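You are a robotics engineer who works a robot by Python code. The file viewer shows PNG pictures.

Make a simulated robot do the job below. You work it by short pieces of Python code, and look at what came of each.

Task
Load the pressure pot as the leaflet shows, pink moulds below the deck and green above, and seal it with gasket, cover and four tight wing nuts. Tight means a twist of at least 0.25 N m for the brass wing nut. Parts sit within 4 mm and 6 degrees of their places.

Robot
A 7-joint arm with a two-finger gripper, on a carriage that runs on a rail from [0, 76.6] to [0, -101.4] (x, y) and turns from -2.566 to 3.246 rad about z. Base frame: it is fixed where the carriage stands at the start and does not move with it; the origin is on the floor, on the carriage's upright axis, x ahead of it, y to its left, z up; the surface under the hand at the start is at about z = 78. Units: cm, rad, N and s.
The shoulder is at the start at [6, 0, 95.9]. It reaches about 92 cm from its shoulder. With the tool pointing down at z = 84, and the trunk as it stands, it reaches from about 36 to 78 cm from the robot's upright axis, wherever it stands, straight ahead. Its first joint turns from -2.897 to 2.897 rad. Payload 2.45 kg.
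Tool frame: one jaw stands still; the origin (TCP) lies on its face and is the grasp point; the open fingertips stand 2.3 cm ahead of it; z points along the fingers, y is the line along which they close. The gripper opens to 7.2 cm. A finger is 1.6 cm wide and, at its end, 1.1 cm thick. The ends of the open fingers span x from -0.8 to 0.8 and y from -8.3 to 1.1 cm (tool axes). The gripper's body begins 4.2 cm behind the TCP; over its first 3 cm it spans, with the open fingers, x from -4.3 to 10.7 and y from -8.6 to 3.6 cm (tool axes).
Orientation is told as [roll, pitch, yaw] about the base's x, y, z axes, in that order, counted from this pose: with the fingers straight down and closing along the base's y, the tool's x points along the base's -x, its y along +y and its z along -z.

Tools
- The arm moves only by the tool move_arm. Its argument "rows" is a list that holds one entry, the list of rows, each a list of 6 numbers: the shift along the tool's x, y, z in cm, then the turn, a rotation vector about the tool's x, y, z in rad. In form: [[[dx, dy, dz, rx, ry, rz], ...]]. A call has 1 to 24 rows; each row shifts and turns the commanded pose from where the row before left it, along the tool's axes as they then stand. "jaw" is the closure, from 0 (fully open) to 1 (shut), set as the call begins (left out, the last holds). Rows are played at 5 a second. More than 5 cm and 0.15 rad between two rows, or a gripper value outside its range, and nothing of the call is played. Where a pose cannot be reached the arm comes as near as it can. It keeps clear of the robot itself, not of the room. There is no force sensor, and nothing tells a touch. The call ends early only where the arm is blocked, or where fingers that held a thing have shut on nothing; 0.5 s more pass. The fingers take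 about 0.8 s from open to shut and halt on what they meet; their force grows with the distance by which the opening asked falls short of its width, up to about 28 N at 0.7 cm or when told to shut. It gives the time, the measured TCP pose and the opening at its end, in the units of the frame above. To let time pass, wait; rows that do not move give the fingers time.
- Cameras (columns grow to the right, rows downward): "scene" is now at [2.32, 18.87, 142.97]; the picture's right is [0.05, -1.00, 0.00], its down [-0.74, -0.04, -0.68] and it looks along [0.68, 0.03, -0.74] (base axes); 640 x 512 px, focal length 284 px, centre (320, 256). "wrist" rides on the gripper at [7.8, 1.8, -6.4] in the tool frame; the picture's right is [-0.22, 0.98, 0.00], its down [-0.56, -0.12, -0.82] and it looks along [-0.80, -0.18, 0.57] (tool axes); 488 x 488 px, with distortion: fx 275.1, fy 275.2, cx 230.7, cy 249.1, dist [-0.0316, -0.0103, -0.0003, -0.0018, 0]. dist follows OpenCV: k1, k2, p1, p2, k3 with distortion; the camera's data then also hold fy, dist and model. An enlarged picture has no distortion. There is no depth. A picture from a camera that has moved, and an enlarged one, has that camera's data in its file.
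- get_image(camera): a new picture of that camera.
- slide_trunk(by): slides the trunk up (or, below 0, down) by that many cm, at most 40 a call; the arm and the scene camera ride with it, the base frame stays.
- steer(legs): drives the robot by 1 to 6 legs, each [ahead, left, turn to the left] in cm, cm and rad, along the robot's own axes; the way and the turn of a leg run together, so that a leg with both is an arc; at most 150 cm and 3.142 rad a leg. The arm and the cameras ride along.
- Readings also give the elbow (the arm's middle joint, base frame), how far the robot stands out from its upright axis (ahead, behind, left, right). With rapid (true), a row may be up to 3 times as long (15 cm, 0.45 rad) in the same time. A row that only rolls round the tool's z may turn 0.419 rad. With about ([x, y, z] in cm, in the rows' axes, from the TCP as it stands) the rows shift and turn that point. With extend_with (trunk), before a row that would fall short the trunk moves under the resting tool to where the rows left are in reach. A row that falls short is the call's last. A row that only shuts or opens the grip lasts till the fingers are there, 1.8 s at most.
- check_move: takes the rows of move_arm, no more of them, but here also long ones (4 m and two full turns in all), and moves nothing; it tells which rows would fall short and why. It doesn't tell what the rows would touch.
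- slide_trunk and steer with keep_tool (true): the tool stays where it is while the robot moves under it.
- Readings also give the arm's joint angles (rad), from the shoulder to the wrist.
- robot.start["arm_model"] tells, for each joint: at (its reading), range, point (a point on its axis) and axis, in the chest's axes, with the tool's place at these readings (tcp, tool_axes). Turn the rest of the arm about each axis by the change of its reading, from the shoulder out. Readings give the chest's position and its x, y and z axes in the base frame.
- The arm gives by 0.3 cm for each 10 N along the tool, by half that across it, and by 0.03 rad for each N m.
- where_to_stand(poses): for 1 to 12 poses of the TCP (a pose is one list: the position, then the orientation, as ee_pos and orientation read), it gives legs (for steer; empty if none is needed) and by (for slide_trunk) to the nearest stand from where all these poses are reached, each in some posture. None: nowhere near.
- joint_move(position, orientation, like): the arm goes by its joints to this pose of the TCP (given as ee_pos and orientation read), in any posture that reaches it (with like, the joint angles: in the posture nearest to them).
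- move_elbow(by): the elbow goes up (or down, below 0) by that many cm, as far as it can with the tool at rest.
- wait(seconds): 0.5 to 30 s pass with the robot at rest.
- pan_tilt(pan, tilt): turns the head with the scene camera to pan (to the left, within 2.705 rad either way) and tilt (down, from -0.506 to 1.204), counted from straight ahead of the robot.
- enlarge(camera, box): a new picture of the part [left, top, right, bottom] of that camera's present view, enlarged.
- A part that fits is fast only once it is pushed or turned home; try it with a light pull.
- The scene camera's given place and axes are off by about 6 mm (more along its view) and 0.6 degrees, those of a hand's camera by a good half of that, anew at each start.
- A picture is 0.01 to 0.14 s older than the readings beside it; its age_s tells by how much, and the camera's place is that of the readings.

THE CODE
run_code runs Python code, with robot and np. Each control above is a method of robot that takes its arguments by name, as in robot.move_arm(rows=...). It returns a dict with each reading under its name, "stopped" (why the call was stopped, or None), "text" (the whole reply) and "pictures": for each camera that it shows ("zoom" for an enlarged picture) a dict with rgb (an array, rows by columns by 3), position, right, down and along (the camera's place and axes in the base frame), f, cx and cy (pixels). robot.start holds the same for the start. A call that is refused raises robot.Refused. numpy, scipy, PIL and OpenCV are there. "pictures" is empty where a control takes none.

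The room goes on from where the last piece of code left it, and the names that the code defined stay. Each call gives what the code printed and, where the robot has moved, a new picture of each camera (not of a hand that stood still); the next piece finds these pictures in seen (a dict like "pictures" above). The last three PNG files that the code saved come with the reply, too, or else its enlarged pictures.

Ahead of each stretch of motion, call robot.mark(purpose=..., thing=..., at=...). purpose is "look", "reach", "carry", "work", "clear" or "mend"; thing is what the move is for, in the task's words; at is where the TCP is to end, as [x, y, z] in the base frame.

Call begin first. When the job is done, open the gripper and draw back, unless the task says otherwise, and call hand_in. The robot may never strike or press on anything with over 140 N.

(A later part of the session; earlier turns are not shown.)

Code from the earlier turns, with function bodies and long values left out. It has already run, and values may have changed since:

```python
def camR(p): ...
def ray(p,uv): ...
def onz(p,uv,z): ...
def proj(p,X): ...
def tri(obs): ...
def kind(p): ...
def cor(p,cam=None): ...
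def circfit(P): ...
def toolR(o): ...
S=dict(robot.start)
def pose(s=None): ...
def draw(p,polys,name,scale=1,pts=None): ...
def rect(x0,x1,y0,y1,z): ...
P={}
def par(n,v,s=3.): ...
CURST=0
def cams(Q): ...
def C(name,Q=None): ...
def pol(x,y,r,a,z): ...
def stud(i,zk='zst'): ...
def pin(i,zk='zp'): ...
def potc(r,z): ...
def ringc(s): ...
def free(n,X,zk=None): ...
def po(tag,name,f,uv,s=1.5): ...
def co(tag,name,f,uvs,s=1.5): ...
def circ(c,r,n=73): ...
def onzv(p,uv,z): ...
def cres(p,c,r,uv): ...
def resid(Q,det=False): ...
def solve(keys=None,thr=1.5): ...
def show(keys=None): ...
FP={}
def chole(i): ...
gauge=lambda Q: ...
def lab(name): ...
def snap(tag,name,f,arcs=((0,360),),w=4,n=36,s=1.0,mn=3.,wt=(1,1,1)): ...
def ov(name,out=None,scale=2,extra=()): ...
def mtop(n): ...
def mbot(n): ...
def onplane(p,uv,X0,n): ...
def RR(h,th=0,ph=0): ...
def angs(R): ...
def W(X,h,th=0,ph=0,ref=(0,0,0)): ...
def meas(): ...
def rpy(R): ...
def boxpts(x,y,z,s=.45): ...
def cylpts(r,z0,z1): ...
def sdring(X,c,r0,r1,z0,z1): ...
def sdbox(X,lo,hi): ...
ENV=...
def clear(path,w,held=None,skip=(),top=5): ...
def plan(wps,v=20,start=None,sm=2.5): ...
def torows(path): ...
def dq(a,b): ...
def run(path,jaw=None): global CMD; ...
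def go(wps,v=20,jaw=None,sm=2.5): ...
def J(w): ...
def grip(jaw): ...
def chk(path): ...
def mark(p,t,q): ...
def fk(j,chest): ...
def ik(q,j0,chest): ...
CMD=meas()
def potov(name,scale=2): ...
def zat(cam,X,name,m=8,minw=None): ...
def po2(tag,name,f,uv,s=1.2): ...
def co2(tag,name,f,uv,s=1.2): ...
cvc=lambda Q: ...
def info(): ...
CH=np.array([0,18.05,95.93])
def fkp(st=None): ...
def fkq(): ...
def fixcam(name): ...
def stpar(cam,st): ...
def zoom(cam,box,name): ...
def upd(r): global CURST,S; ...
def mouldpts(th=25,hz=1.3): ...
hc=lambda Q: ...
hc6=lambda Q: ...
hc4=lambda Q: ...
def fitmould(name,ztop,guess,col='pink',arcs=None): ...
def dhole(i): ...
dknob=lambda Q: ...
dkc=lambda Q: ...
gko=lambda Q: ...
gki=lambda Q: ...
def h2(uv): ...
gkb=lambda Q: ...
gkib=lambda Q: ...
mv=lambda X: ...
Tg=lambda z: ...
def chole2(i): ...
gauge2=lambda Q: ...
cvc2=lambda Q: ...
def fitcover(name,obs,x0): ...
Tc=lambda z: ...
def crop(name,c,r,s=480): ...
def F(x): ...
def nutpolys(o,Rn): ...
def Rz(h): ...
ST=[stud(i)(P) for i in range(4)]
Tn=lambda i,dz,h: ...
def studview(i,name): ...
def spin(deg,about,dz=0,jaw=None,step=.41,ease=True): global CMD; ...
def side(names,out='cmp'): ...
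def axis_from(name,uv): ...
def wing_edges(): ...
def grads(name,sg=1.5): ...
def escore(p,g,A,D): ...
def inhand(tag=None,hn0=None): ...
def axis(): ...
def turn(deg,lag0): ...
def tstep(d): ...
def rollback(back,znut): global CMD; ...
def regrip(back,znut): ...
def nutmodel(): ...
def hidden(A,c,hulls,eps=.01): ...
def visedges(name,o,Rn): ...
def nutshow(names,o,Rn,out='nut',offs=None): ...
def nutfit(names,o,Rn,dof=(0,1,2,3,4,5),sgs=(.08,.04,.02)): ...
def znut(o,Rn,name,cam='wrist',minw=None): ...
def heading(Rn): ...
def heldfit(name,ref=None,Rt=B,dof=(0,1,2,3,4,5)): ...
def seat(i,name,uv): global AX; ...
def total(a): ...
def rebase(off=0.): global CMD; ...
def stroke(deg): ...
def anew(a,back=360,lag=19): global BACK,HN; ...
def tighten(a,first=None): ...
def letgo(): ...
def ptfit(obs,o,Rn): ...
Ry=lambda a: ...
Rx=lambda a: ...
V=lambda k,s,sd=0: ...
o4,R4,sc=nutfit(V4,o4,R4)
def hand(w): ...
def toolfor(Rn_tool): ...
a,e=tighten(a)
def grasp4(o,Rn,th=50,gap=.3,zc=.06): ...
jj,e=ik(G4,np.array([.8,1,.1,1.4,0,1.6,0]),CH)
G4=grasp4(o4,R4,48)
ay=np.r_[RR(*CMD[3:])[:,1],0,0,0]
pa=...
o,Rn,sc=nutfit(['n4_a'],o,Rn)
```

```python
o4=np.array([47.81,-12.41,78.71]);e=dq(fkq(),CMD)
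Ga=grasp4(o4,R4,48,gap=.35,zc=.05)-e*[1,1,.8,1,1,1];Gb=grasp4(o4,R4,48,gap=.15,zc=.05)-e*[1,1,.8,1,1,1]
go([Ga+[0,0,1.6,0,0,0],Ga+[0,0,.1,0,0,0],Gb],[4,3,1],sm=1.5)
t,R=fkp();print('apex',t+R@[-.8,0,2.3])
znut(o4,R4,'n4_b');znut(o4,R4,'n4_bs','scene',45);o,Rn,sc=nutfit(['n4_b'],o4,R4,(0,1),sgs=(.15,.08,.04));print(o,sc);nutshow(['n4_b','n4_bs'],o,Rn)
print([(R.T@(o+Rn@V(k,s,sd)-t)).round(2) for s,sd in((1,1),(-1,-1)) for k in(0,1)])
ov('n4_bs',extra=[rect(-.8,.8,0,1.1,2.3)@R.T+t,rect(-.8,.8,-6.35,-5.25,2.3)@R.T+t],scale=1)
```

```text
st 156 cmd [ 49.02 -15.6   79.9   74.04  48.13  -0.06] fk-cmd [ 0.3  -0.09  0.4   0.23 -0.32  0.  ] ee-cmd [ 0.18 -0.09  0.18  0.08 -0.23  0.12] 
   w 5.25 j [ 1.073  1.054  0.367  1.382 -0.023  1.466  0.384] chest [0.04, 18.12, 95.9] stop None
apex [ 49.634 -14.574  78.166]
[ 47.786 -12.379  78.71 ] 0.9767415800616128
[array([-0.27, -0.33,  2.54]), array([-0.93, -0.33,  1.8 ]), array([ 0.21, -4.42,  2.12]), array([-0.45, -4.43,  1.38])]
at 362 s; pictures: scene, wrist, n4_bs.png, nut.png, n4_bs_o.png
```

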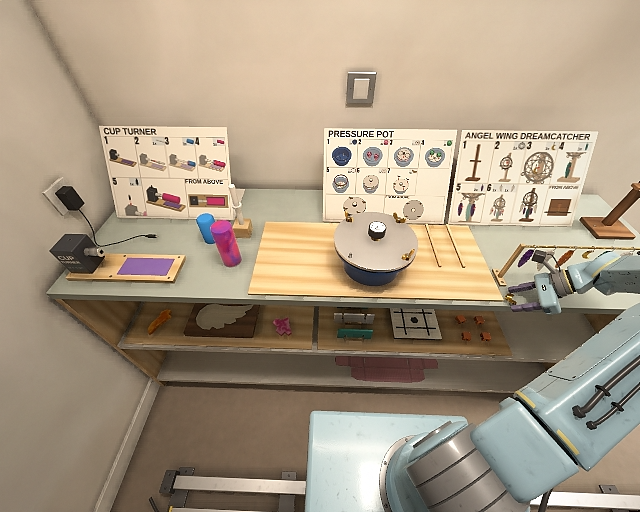

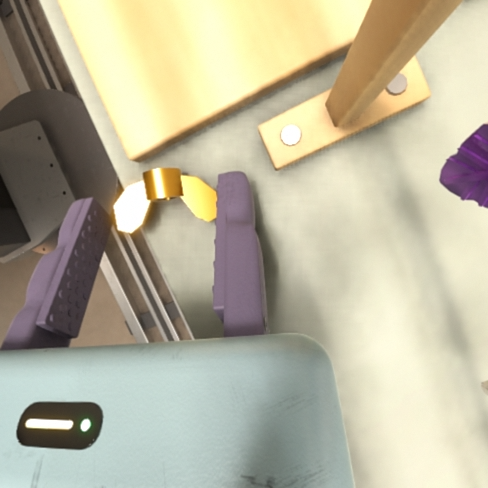

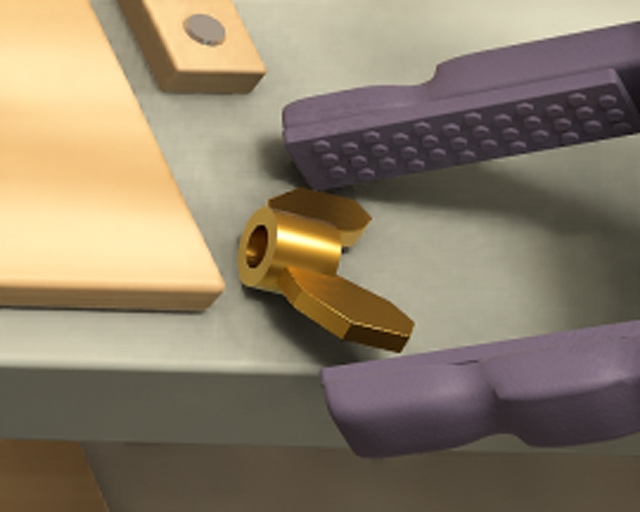

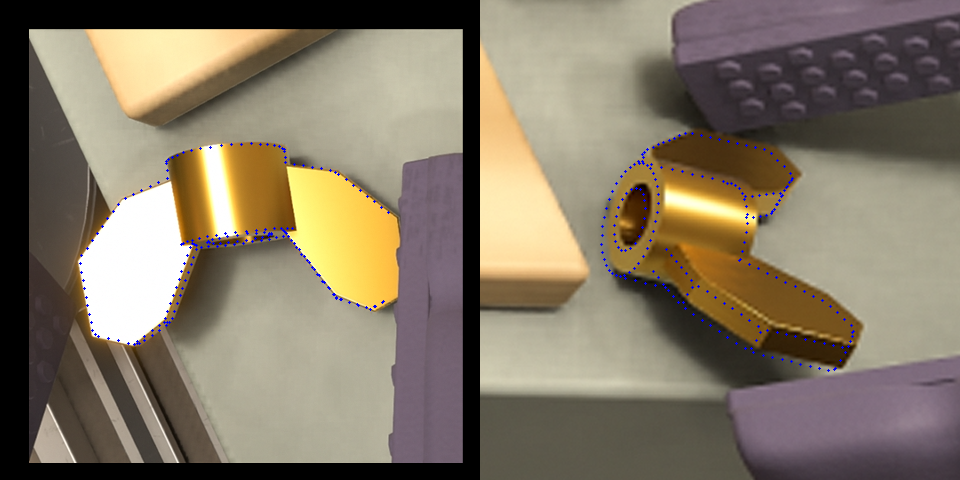

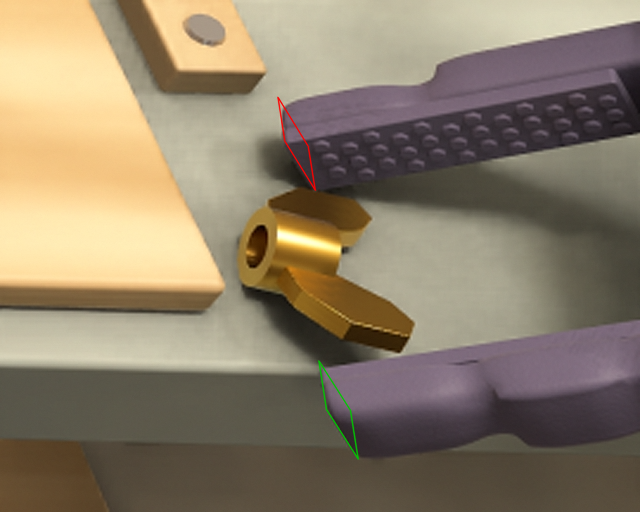

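```python
ay=np.r_[RR(*CMD[3:])[:,1],0,0,0]
go([CMD-.22*ay+[0,0,-.24,0,0,0]],1.5,sm=1)
grip(1)
t,R=fkp();print('apex',t+R@[-.8,0,2.3])
znut(o,Rn,'n4_c');znut(o,Rn,'n4_cs','scene',45);o,Rn,sc=nutfit(['n4_c'],o,Rn,(0,1),sgs=(.15,.08,.04));print(o,sc);o,Rn,sc=nutfit(['n4_c'],o,Rn,(0,1,5));print(o,Rn,sc);nutshow(['n4_c','n4_cs'],o,Rn)
print([(R.T@(o+Rn@V(k,s,sd)-t)).round(2) for s,sd in((1,1),(-1,-1)) for k in(0,1)])
```

```text
st 157 cmd [ 48.8  -15.54  79.66  74.04  48.13  -0.06] fk-cmd [ 0.3  -0.19  0.58  0.29 -0.22 -0.39] ee-cmd [ 0.39 -0.25  0.43  0.19 -0.06 -0.51] 
   w 5.25 j [ 1.079  1.052  0.368  1.391 -0.016  1.457  0.38 ] chest [0.03, 18.12, 95.91] stop None
st 158 cmd [ 48.8  -15.54  79.66  74.04  48.13  -0.06] fk-cmd [ 0.22 -0.16  0.56  0.22  0.42 -0.21] ee-cmd [ 0.2  -0.17  0.48  0.3   0.28 -0.23] 
   w 4.04 j [ 1.082  1.056  0.37   1.389 -0.017  1.468  0.374] chest [0.01, 18.14, 95.9] stop None
apex [ 49.361 -14.556  78.104]
[ 47.853 -12.417  78.71 ] 0.9661978919010032
[ 47.838 -12.406  78.71 ] [[ 0.934  0.24  -0.264]
 [-0.257 -0.06  -0.965]
 [-0.248  0.969  0.006]] 0.9322505677223502
[array([-0.18,  0.  ,  2.55]), array([-0.84,  0.02,  1.81]), array([ 0.27, -4.09,  2.09]), array([-0.38, -4.08,  1.34])]
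at 363 s; pictures: scene, wrist, n4_c.png, n4_cs.png, nut.png
```

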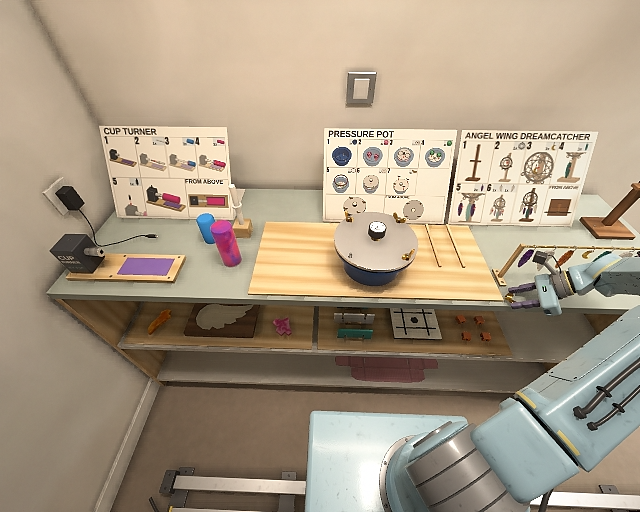

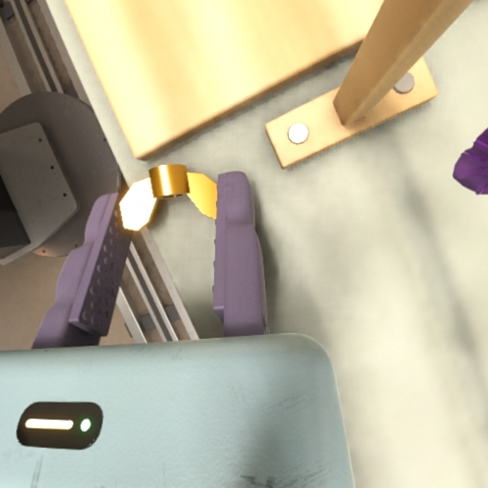

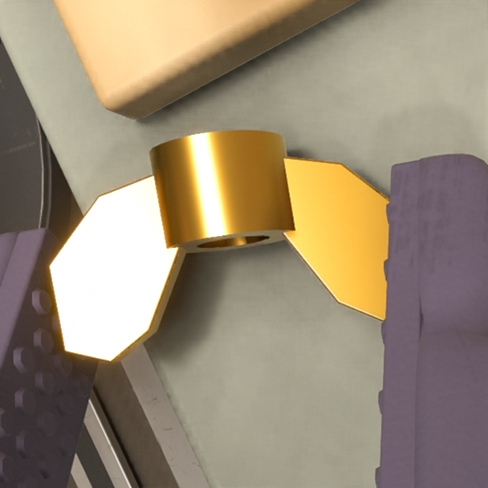

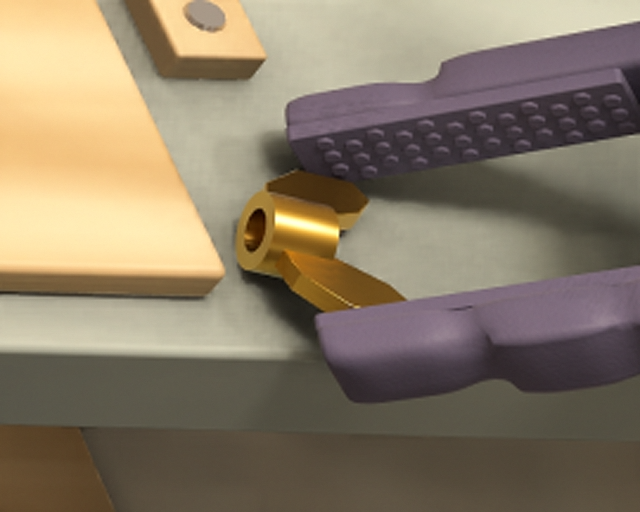

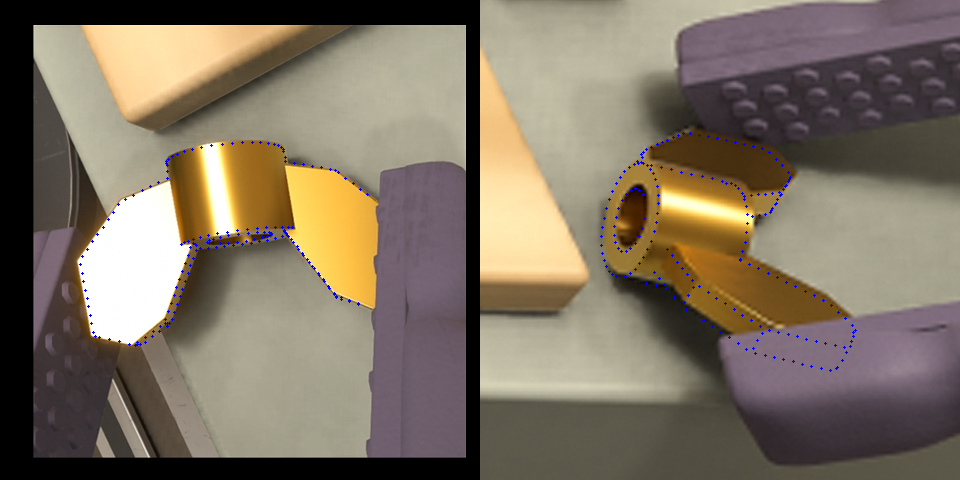

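```python
H4=R.T@(o-t);RT4=R.T@Rn
mark('carry','wing nut',W(ST[1]-[0,0,.85],80,-42,ref=H4))
go([CMD+[0,0,2.2,0,0,0],CMD+[-.2,4,4.5,0,-3,0]],[5,8])
o,Rn=heldfit('n4_d',H4,RT4);t,R=fkp();znut(o,Rn,'n4_ds','scene',45);print(H4,RT4[:,2],(R.T@Rn)[:,2]);nutshow(['n4_d','n4_ds'],o,Rn)
o2,Rn2,sc=nutfit(['n4_ds'],o,Rn,(0,1),sgs=(.15,.08,.04));o2,Rn2,sc=nutfit(['n4_ds'],o2,Rn2,(0,1,3,4,5));print(o2-o,(R.T@Rn2)[:,2],sc)
```

```text
st 159 cmd [ 48.6  -11.54  84.16  74.04  45.13  -0.06] fk-cmd [ 0.12 -0.02  0.27  0.18  0.11 -0.18] ee-cmd [ 0.15 -0.04  0.25  0.19  0.02 -0.28] 
   w 4.04 j [1.049 0.899 0.367 1.566 0.056 1.36  0.435] chest [0.03, 18.12, 95.9] stop None
held [ 0.876 -1.964  3.012] axis [-0.289 -0.957  0.03 ] lag -91.38617112332432 score 0.92 o [47.598 -8.38  82.927]
[ 0.75  -2.054  3.131] [-0.658  0.011 -0.753] [-0.682 -0.015 -0.731]
[-0.047 -0.005 -0.034] [-0.66   0.004 -0.752] 0.7629444555379534
at 365 s; pictures: scene, wrist, n4_d.png, n4_ds.png, nut.png
```

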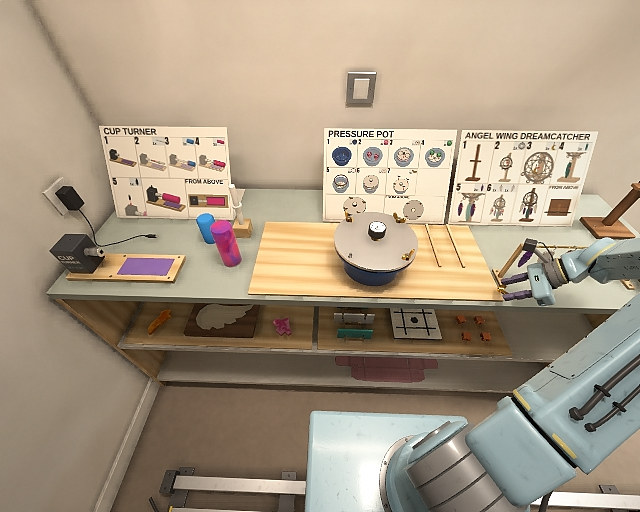

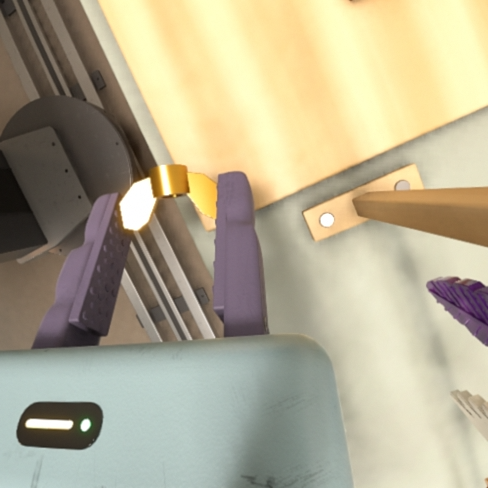

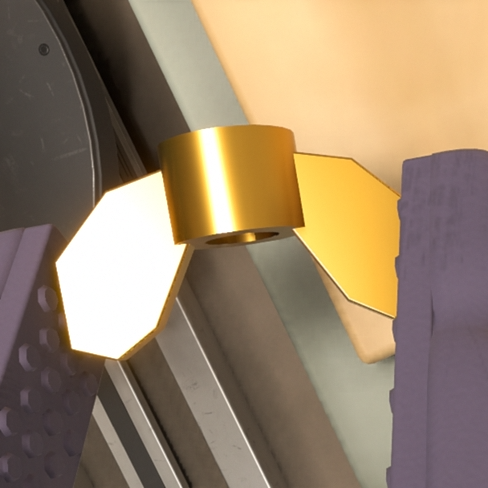

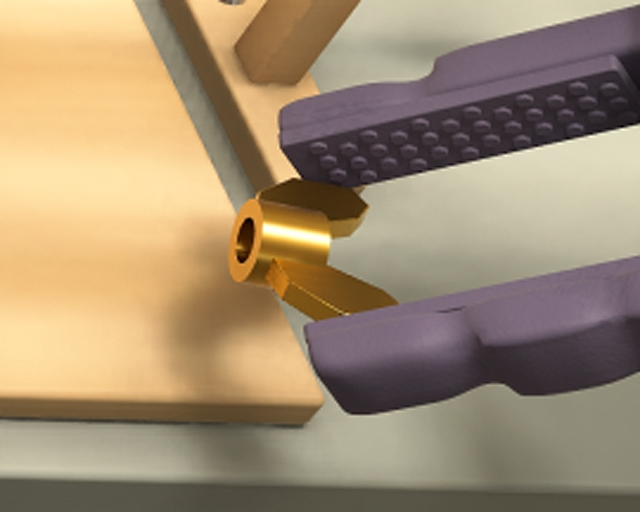

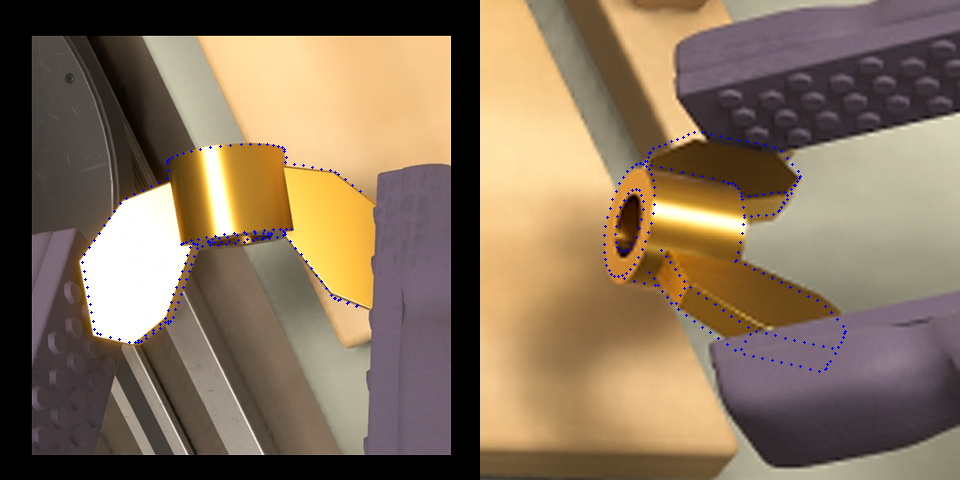

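```python
p=C('n4_d');ap=t+R@H4;dv=ap-p['position'];H4=R.T@(p['position']+dv*((-2.01-(R.T@(p['position']-t))[1])/(R.T@dv)[1])-t);print(H4)
th=-np.degrees(np.arcsin(.655))
T4=lambda dz:W(ST[1]+[0,0,dz],100,th,ref=H4)
npts=np.concatenate(nutpolys(H4,RT4))
path=plan([W((48,-4,90),76,32,ref=H4),W((49,10,96),85,5,ref=H4),W((51,27,96),97,-32,ref=H4),T4(2.6),T4(.7)-[.1,0,.25,0,0,0]],[14,18,18,12,5])
cl=clear(path[1:],4.04,npts,top=5);print(cl);chk(path);print(clear([T4(-.85)],5.2,top=4));assert cl[0][0][0]>.4
run(path);t,R=fkp();X=t+R@H4;print(X,ST[1])
zoom('wrist',[100,90,250,240],'n4_st');draw(C('n4_st'),[circ(ST[1],.3),circ(np.r_[ST[1][:2],89.72],.4)]+nutpolys(X,R@RT4),'n4_st_o',2)
zat('scene',[ST[1]+[0,0,1]],'n4_ss',minw=50);ov('n4_ss',extra=nutpolys(X,R@RT4)+[circ(ST[1],.3)],scale=2)
```

```text
[ 0.821 -2.01   3.034]
[((0.52, 20), ('held', 'stud1')), ((1.87, 20), ('fix', 'stud1')), ((1.91, 20), ('held', 'cover')), ((2.05, 20), ('mov', 'stud1')), ((2.48, 20), ('fix', 'cover'))]
21 rows; every row is in reach
[((1.18, 0), ('fix', 'cover')), ((1.62, 0), ('fix', 'stud1')), ((1.73, 0), ('mov', 'cover')), ((2.39, 0), ('fix', 'wall'))]
st 160 cmd [ 52.92  32.47  94.4  100.   -40.92   0.  ] fk-cmd [-0.08 -0.01  0.23  0.33  0.11  0.  ] ee-cmd [-0.    0.06  0.24  0.36  0.07  0.11] 
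   w 3.99 j [-0.436  0.585  0.131  1.742 -1.204  1.484  1.936] chest [0.03, 18.08, 95.87] stop None
[51.109 30.762 91.793] [51.28  30.779 91.116]
at 370 s; pictures: scene, wrist, n4_st_o.png, n4_ss.png, n4_ss_o.png
```

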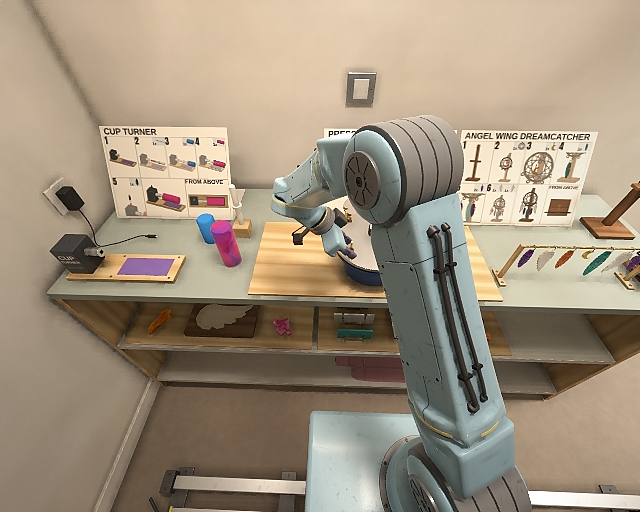

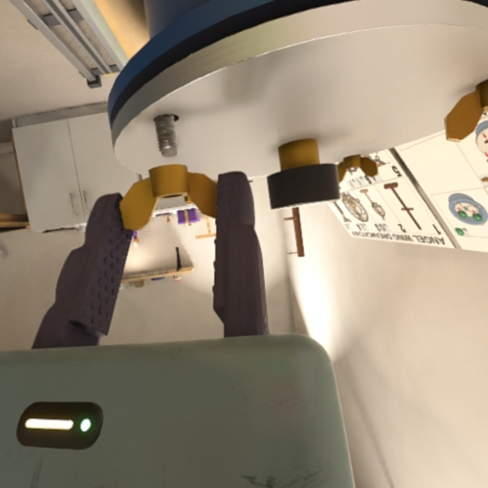

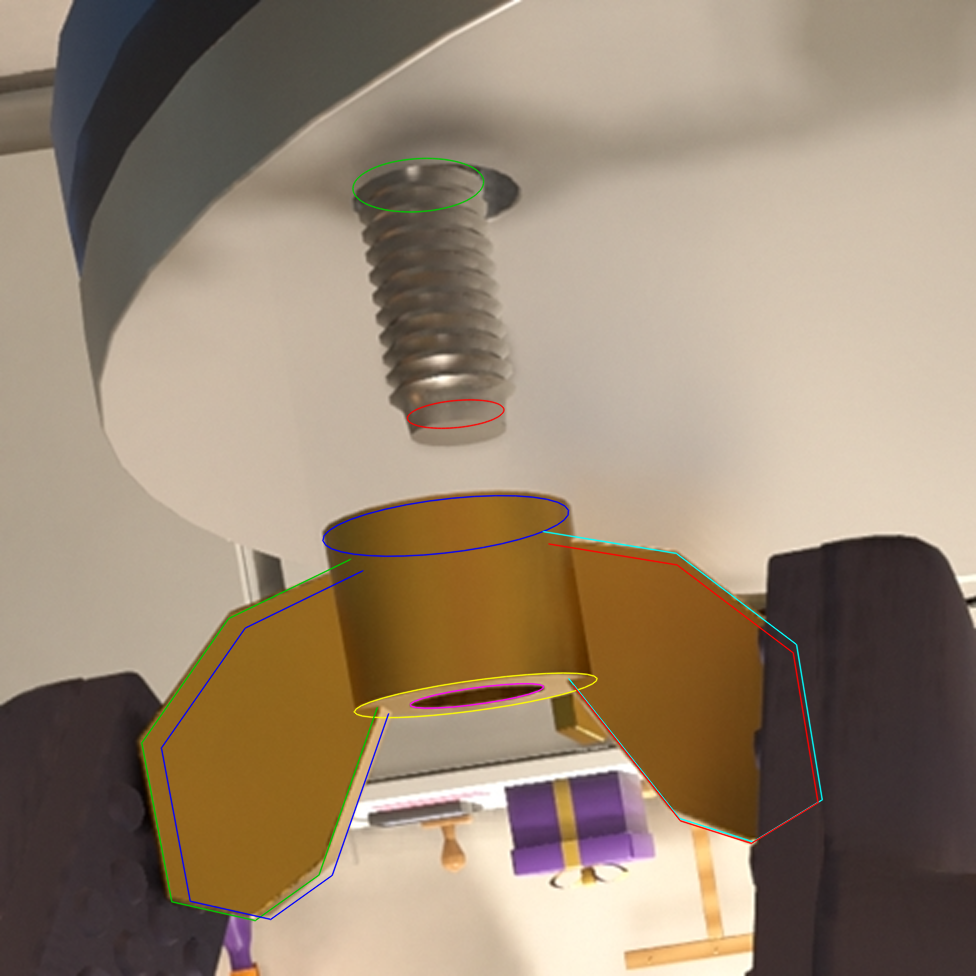

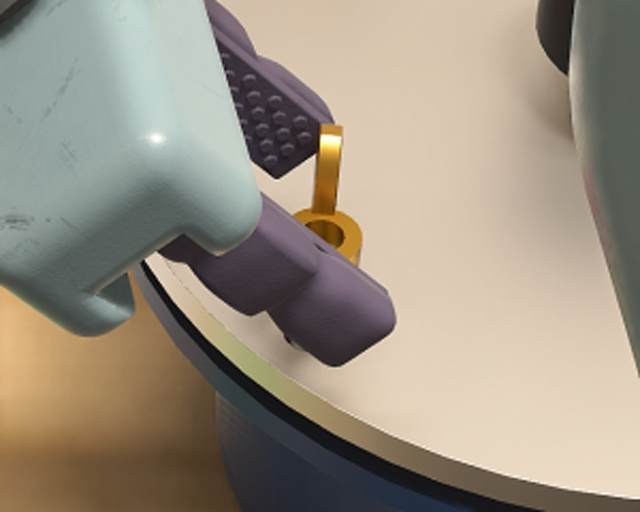

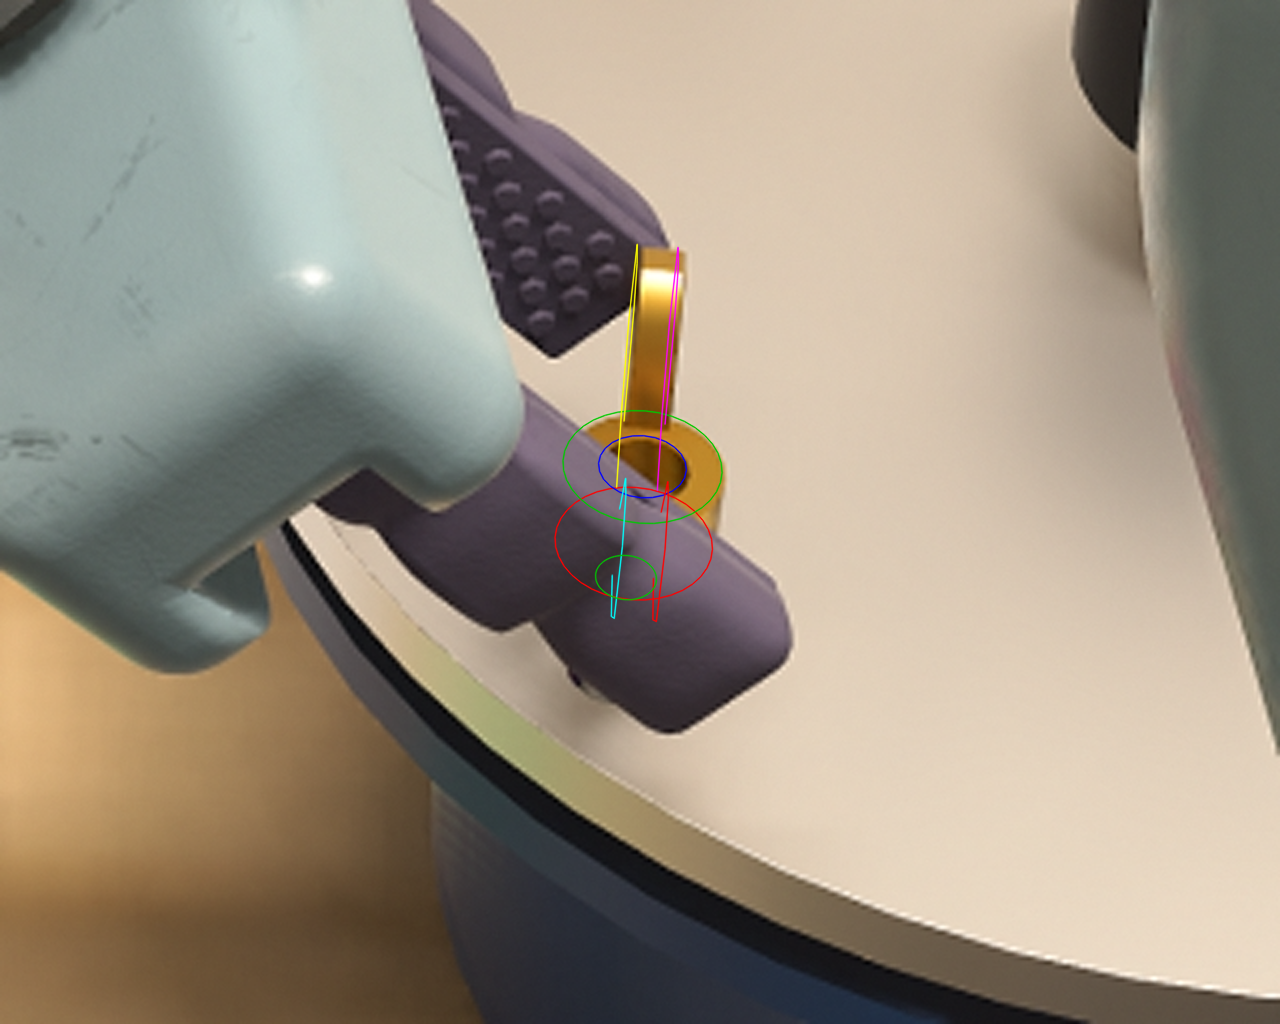

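```python
mark('work','wing nut',CMD+[.17,0,-1.45,0,0,0])
go([CMD+[.17,.03,-.15,0,0,0],CMD+[.17,.03,-1.0,0,0,0]],[.6,1.5],sm=1)
t,R=fkp();X=t+R@H4;print(X,ST[1])
zoom('wrist',[100,90,250,240],'n4_st2');draw(C('n4_st2'),[circ(ST[1],.3),circ(np.r_[ST[1][:2],89.72],.4)]+nutpolys(X,R@RT4),'n4_st_o',2)
```

```text
st 161 cmd [ 53.09  32.5   93.4  100.   -40.92   0.  ] fk-cmd [-0.11 -0.07  0.22  0.42  0.08  0.04] ee-cmd [-0.03 -0.03  0.23  0.36  0.07  0.06] 
   w 3.99 j [-0.436  0.602  0.129  1.747 -1.204  1.463  1.958] chest [0.02, 18.08, 95.87] stop None
[51.249 30.734 90.787] [51.28  30.779 91.116]
at 371 s; pictures: scene, wrist, n4_st2.png, n4_st_o.png
```

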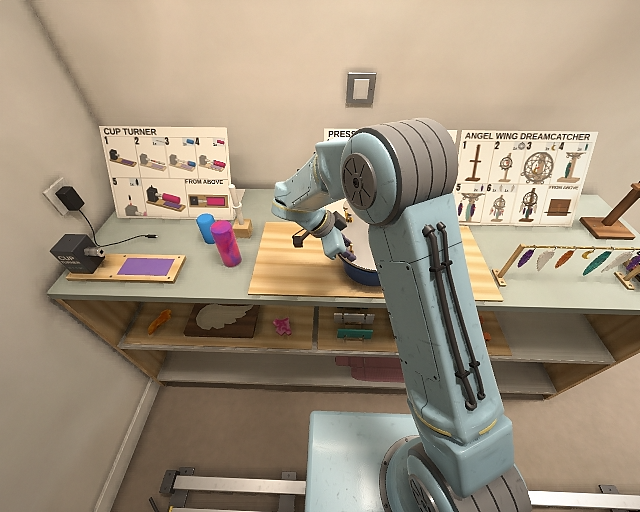

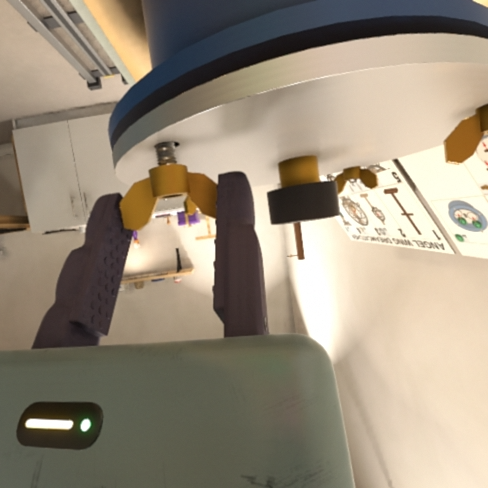

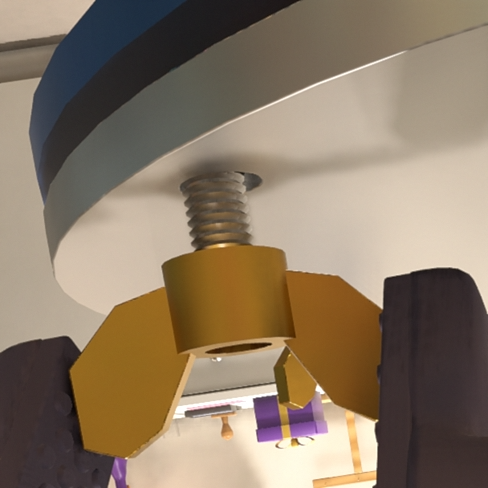

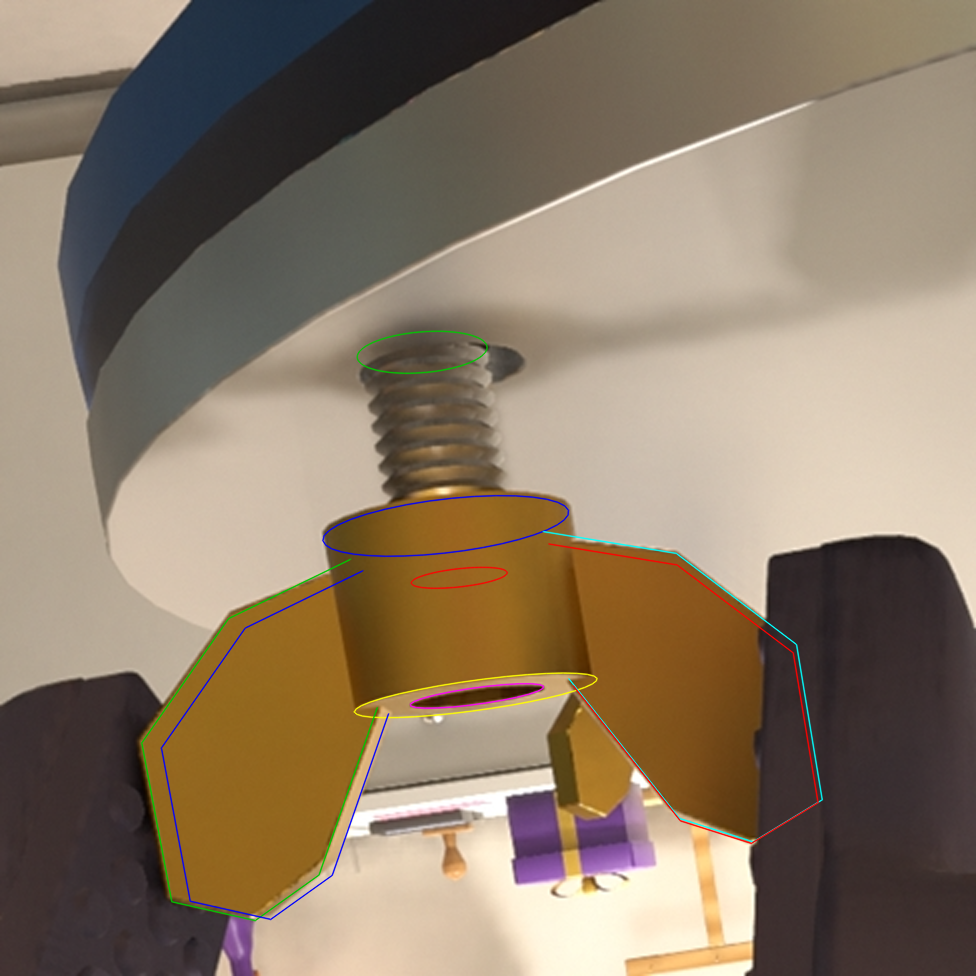

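```python
go([CMD+[0.01,.02,-.45,0,0,0]],1.5,sm=1)
t,R=fkp();print(t+R@H4);hw=heading(R@RT4)%180;print('wing heading',hw)
grip(J(5.1))
zoom('wrist',[100,90,250,240],'n4_st3')
HN=np.array([0,-.69,2.66]);AX=ST[1][:2].copy()
G=W(np.r_[AX,90.27],hw-22,ref=HN);gy=np.r_[RR(*G[3:])[:,1],0,0,0];ay=np.r_[RR(*CMD[3:])[:,1],0,0,0]
ENV['nutD']=lambda X:sdring(X,ST[1],0,2.08,89.7,92.55)
path=plan([CMD+.45*ay,CMD+.45*ay+[0,0,3.4,0,0,0],G+.35*gy+[0,0,3.2,0,0,0],G+.35*gy+[0,0,2.4,0,0,0]],[2,8,12,6],sm=1.5)
cl=clear(path[4:],5.1,top=4);print(cl);assert cl[0][0][0]>.25
mark('reach','wing nut',G);run(path);rebase()
znut(np.r_[AX,90.27],Rz(hw),'n4_e');o,Rn,sc=nutfit(['n4_e'],np.r_[AX,90.27],Rz(hw),(0,1,5),sgs=(.15,.08,.04,.02));print(o,heading(Rn),sc);nutshow(['n4_e'],o,Rn)
```

```text
st 162 cmd [ 53.1   32.52  92.95 100.   -40.92   0.  ] fk-cmd [-0.1  -0.1   0.32  0.34  0.03 -0.14] ee-cmd [-0.11 -0.03  0.25  0.42  0.01 -0.06] 
   w 3.99 j [-0.436  0.607  0.129  1.751 -1.206  1.454  1.97 ] chest [0.03, 18.08, 95.87] stop None
[51.279 30.714 90.434]
wing heading 175.9203354517194
st 163 cmd [ 53.1   32.52  92.95 100.   -40.92   0.  ] fk-cmd [-0.08 -0.09  0.22  0.36  0.03 -0.13] ee-cmd [ 0.02 -0.06  0.17  0.42  0.01 -0.17] 
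   w 5.13 j [-0.436  0.609  0.129  1.751 -1.206  1.452  1.972] chest [0.03, 18.08, 95.88] stop None
[((0.48, 10), ('fix', 'nutD')), ((1.27, 0), ('mov', 'nutD')), ((2.02, 10), ('fix', 'stud1')), ((3.38, 10), ('fix', 'cover'))]
st 164 cmd [ 51.74  31.71  95.33 153.92   0.     0.  ] fk-cmd [-0.17 -0.12  0.14  0.42 -0.19 -0.17] ee-cmd [-0.13 -0.13  0.02  0.3  -0.23 -0.17] 
   w 5.13 j [ 0.154  0.482  0.599  1.843 -0.625  1.07   0.759] chest [0.02, 18.08, 95.85] stop None
[51.294 30.721 90.27 ] 175.2310668868354 0.8935047658024584
at 376 s; pictures: scene, wrist, n4_st3.png, n4_e.png, nut.png
```

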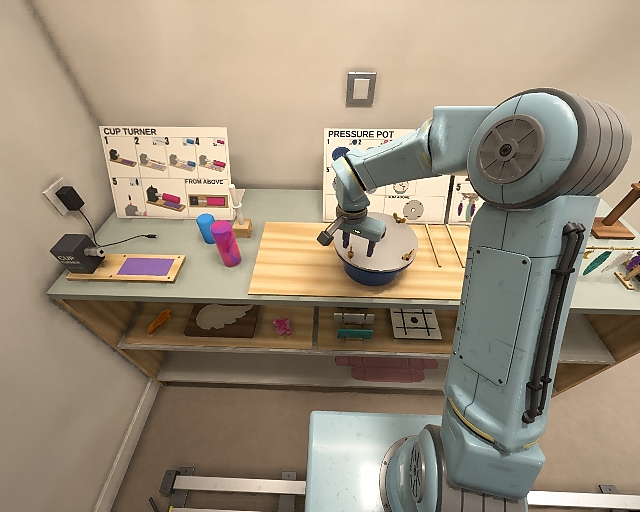

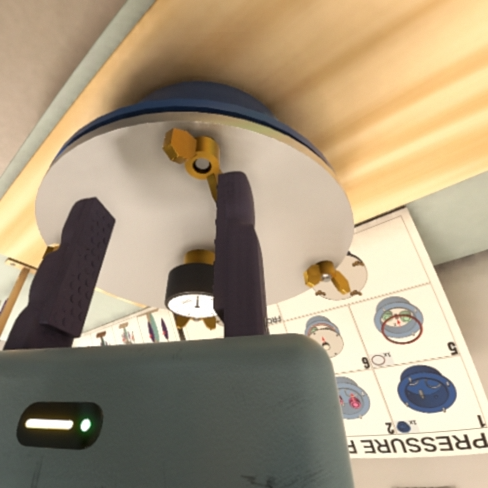

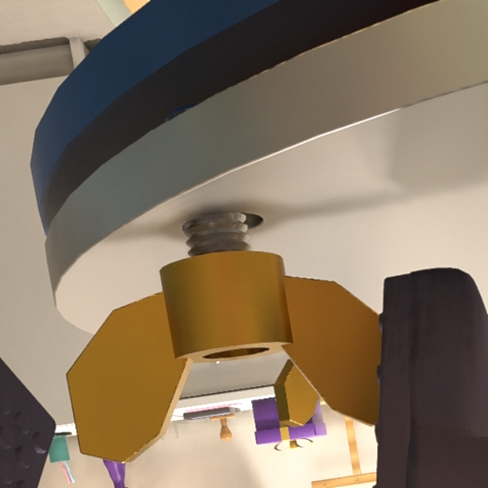

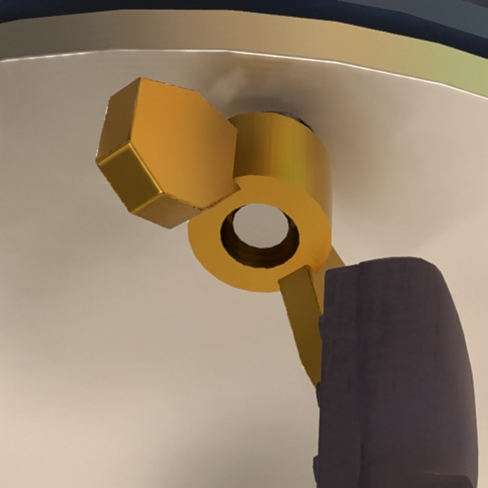

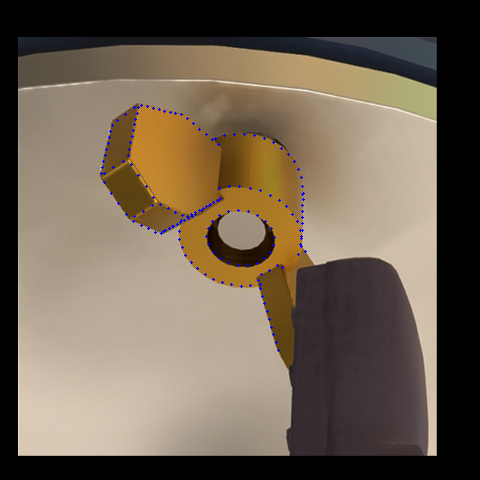

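```python
e=dq(fkq(),CMD);AX=o[:2]-e[:2]*.85
G=W(np.r_[AX,90.27-.15],CMD[3],ref=HN)
go([G+.33*gy+[0,0,2,0,0,0],G+.33*gy+[0,0,.3,0,0,0],G+.02*gy],[2,6,2],jaw=J(3.),sm=1.5);assert dq(fkq(),CMD)[2]<.4
grip(1);assert 1.3<S['width']<1.6
a=inhand();H0=CMD[3]+a;BACK=0;zoom('wrist',[165,155,247,237],f'u{CURST}');US=[f'u{CURST}']
mark('work','wing nut',CMD+[0,0,-.5,0,0,0])
ang=np.radians(CMD[3]-2);n=int(np.ceil(ang/.148))
r=robot.move_arm(rows=[[[0,0,.15,0,0,0]]+[[0,0,.05/n,0,0,ang/n]]*n],about=[0,-.69,0.]);X=CMD[:3]+RR(*CMD[3:])@HN-[0,0,.2];CMD=W(X,2,ref=HN);upd(r);assert not r['stopped']
a=inhand();print(total(a));zoom('wrist',[165,155,247,237],f'u{CURST}');US.append(f'u{CURST}');side(US)
```

```text
st 165 cmd [ 51.75  31.46  92.78 153.92   0.     0.  ] fk-cmd [-0.13 -0.04  0.11  0.36 -0.21 -0.26] ee-cmd [-0.09 -0.15  0.09  0.3  -0.23 -0.17] 
   w 2.99 j [ 0.161  0.524  0.606  1.876 -0.653  0.998  0.822] chest [0.03, 18.08, 95.92] stop None
st 166 cmd [ 51.75  31.46  92.78 153.92   0.     0.  ] fk-cmd [-0.09 -0.13  0.14  0.11 -0.16 -0.14] ee-cmd [-0.1  -0.19  0.09  0.18 -0.17 -0.06] 
   w 1.34 j [ 0.161  0.524  0.604  1.874 -0.653  1.002  0.822] chest [0.0, 18.06, 95.92] stop None
   wing lag 20.9 dz 0.01 score 0.86 nut [51.36 30.71 90.25]
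st 167 cmd [51.47 30.15 92.58  2.    0.    0.  ] fk-cmd [-0.16 -0.04  0.29  0.54 -0.35 -0.14] ee-cmd [-0.25 -0.04  0.37  0.55 -0.4  -0.11] 
   w 1.34 j [-0.429  0.457 -0.222  1.892 -0.119  0.949  2.983] chest [0.0, 18.07, 95.88] stop None
   wing lag 23.0 dz -0.03 score 0.88 nut [51.26 30.79 90.24]
149.87769953405584
at 383 s; pictures: scene, wrist, t167.png, u167.png, cmp.png
```

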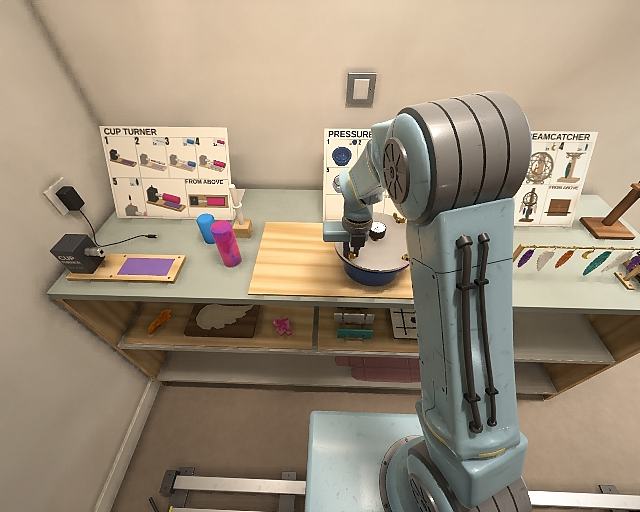

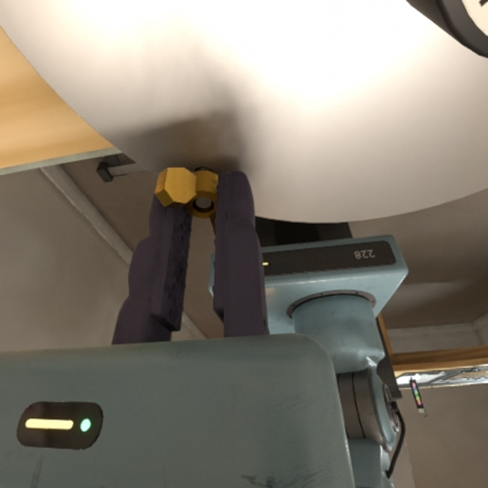

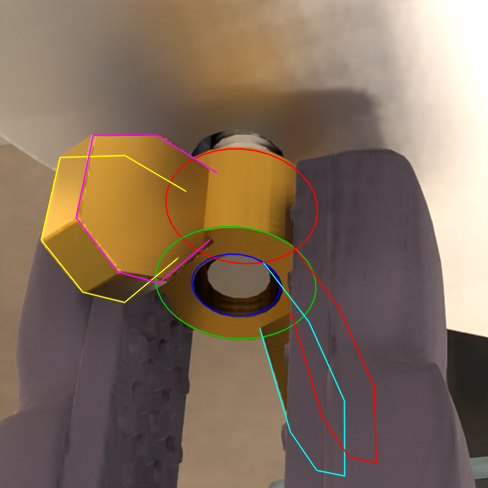

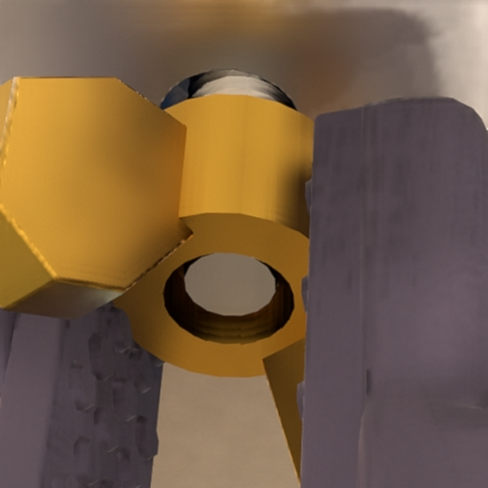

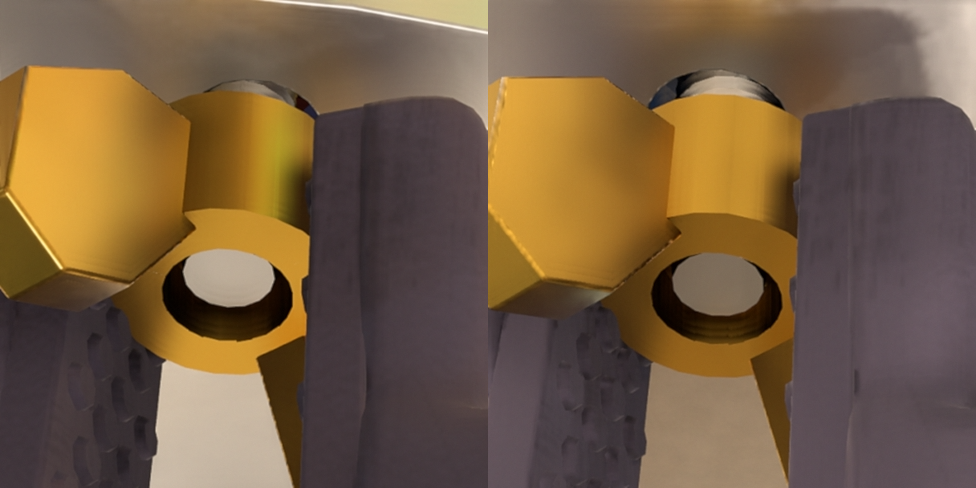

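```python
print(CMD, a, total(a), H0, BACK, AX, HN, US, CURST)
```

```text
[51.469 30.149 92.58   2.     0.     0.   ] 22.953102111816406 149.87769953405584 174.83080164587224 0 [51.436 30.821] [ 0.   -0.69  2.66] ['u166', 'u167'] 167
at 383 s; pictures: none, as the robot has not moved
```

```python
mark('work','wing nut',CMD)
a=anew(a,lag=23); assert 14<a<28; a=stroke(360); print(CMD,S['width'])
```

```text
st 168 cmd [51.47 30.15 92.58  2.    0.    0.  ] fk-cmd [-0.07 -0.09  0.26  0.14  0.07 -0.27] ee-cmd [ 0.05 -0.13  0.41  0.04 -0.   -0.17] 
   w 2.94 j [-0.433  0.457 -0.227  1.894 -0.117  0.939  2.993] chest [0.02, 18.06, 95.88] stop None
st 169 cmd [ 51.46  30.11  92.8  361.95   0.     0.  ] fk-cmd [-0.03  0.    0.19  0.39 -0.   -0.19] ee-cmd [-0.06 -0.05  0.18  0.14  0.06 -0.29] 
   w 2.94 j [ 0.447  0.667  1.023  1.89  -1.005  1.159 -2.609] chest [0.03, 18.06, 95.84] stop None
st 170 cmd [ 51.46  30.11  92.8  361.95   0.     0.  ] fk-cmd [-0.   -0.03  0.21  0.31 -0.01  0.19] ee-cmd [-0.06 -0.02  0.18  0.37 -0.06  0.11] 
   w 1.36 j [ 0.452  0.668  1.026  1.89  -1.     1.155 -2.611] chest [0.02, 18.08, 95.84] stop None
   wing lag 19.2 dz -0.19 score 0.77 nut [51.43 30.78 90.54]
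st 171 cmd [ 51.41  31.49  92.74 181.95   0.     0.  ] fk-cmd [-0.25 -0.08  0.14  0.17  0.25  0.16] ee-cmd [-0.23 -0.01 -0.03  0.17  0.23  0.11] 
   w 1.36 j [-0.01   0.476  0.37   1.885 -0.485  0.965  0.206] chest [-0.01, 18.07, 95.86] stop None
   wing lag 19.5 dz -0.17 score 0.85 nut [51.17 30.71 90.39]
   nut turned 333
st 172 cmd [51.46 30.11 92.67  1.95  0.    0.  ] fk-cmd [-0.07 -0.04  0.18  0.43  0.26  0.13] ee-cmd [-0.17  0.02  0.17  0.37  0.29  0.06] 
   w 1.36 j [-0.62   0.487 -0.482  1.897  0.047  0.962  2.824] chest [0.03, 18.1, 95.85] stop None
   wing lag 20.1 dz -0.15 score 0.80 nut [51.37 30.77 90.34]
   nut turned 513
[51.46  30.111 92.673  1.953  0.     0.   ] 1.36
at 399 s; pictures: scene, wrist, t171.png, t172.png, u172.png
```

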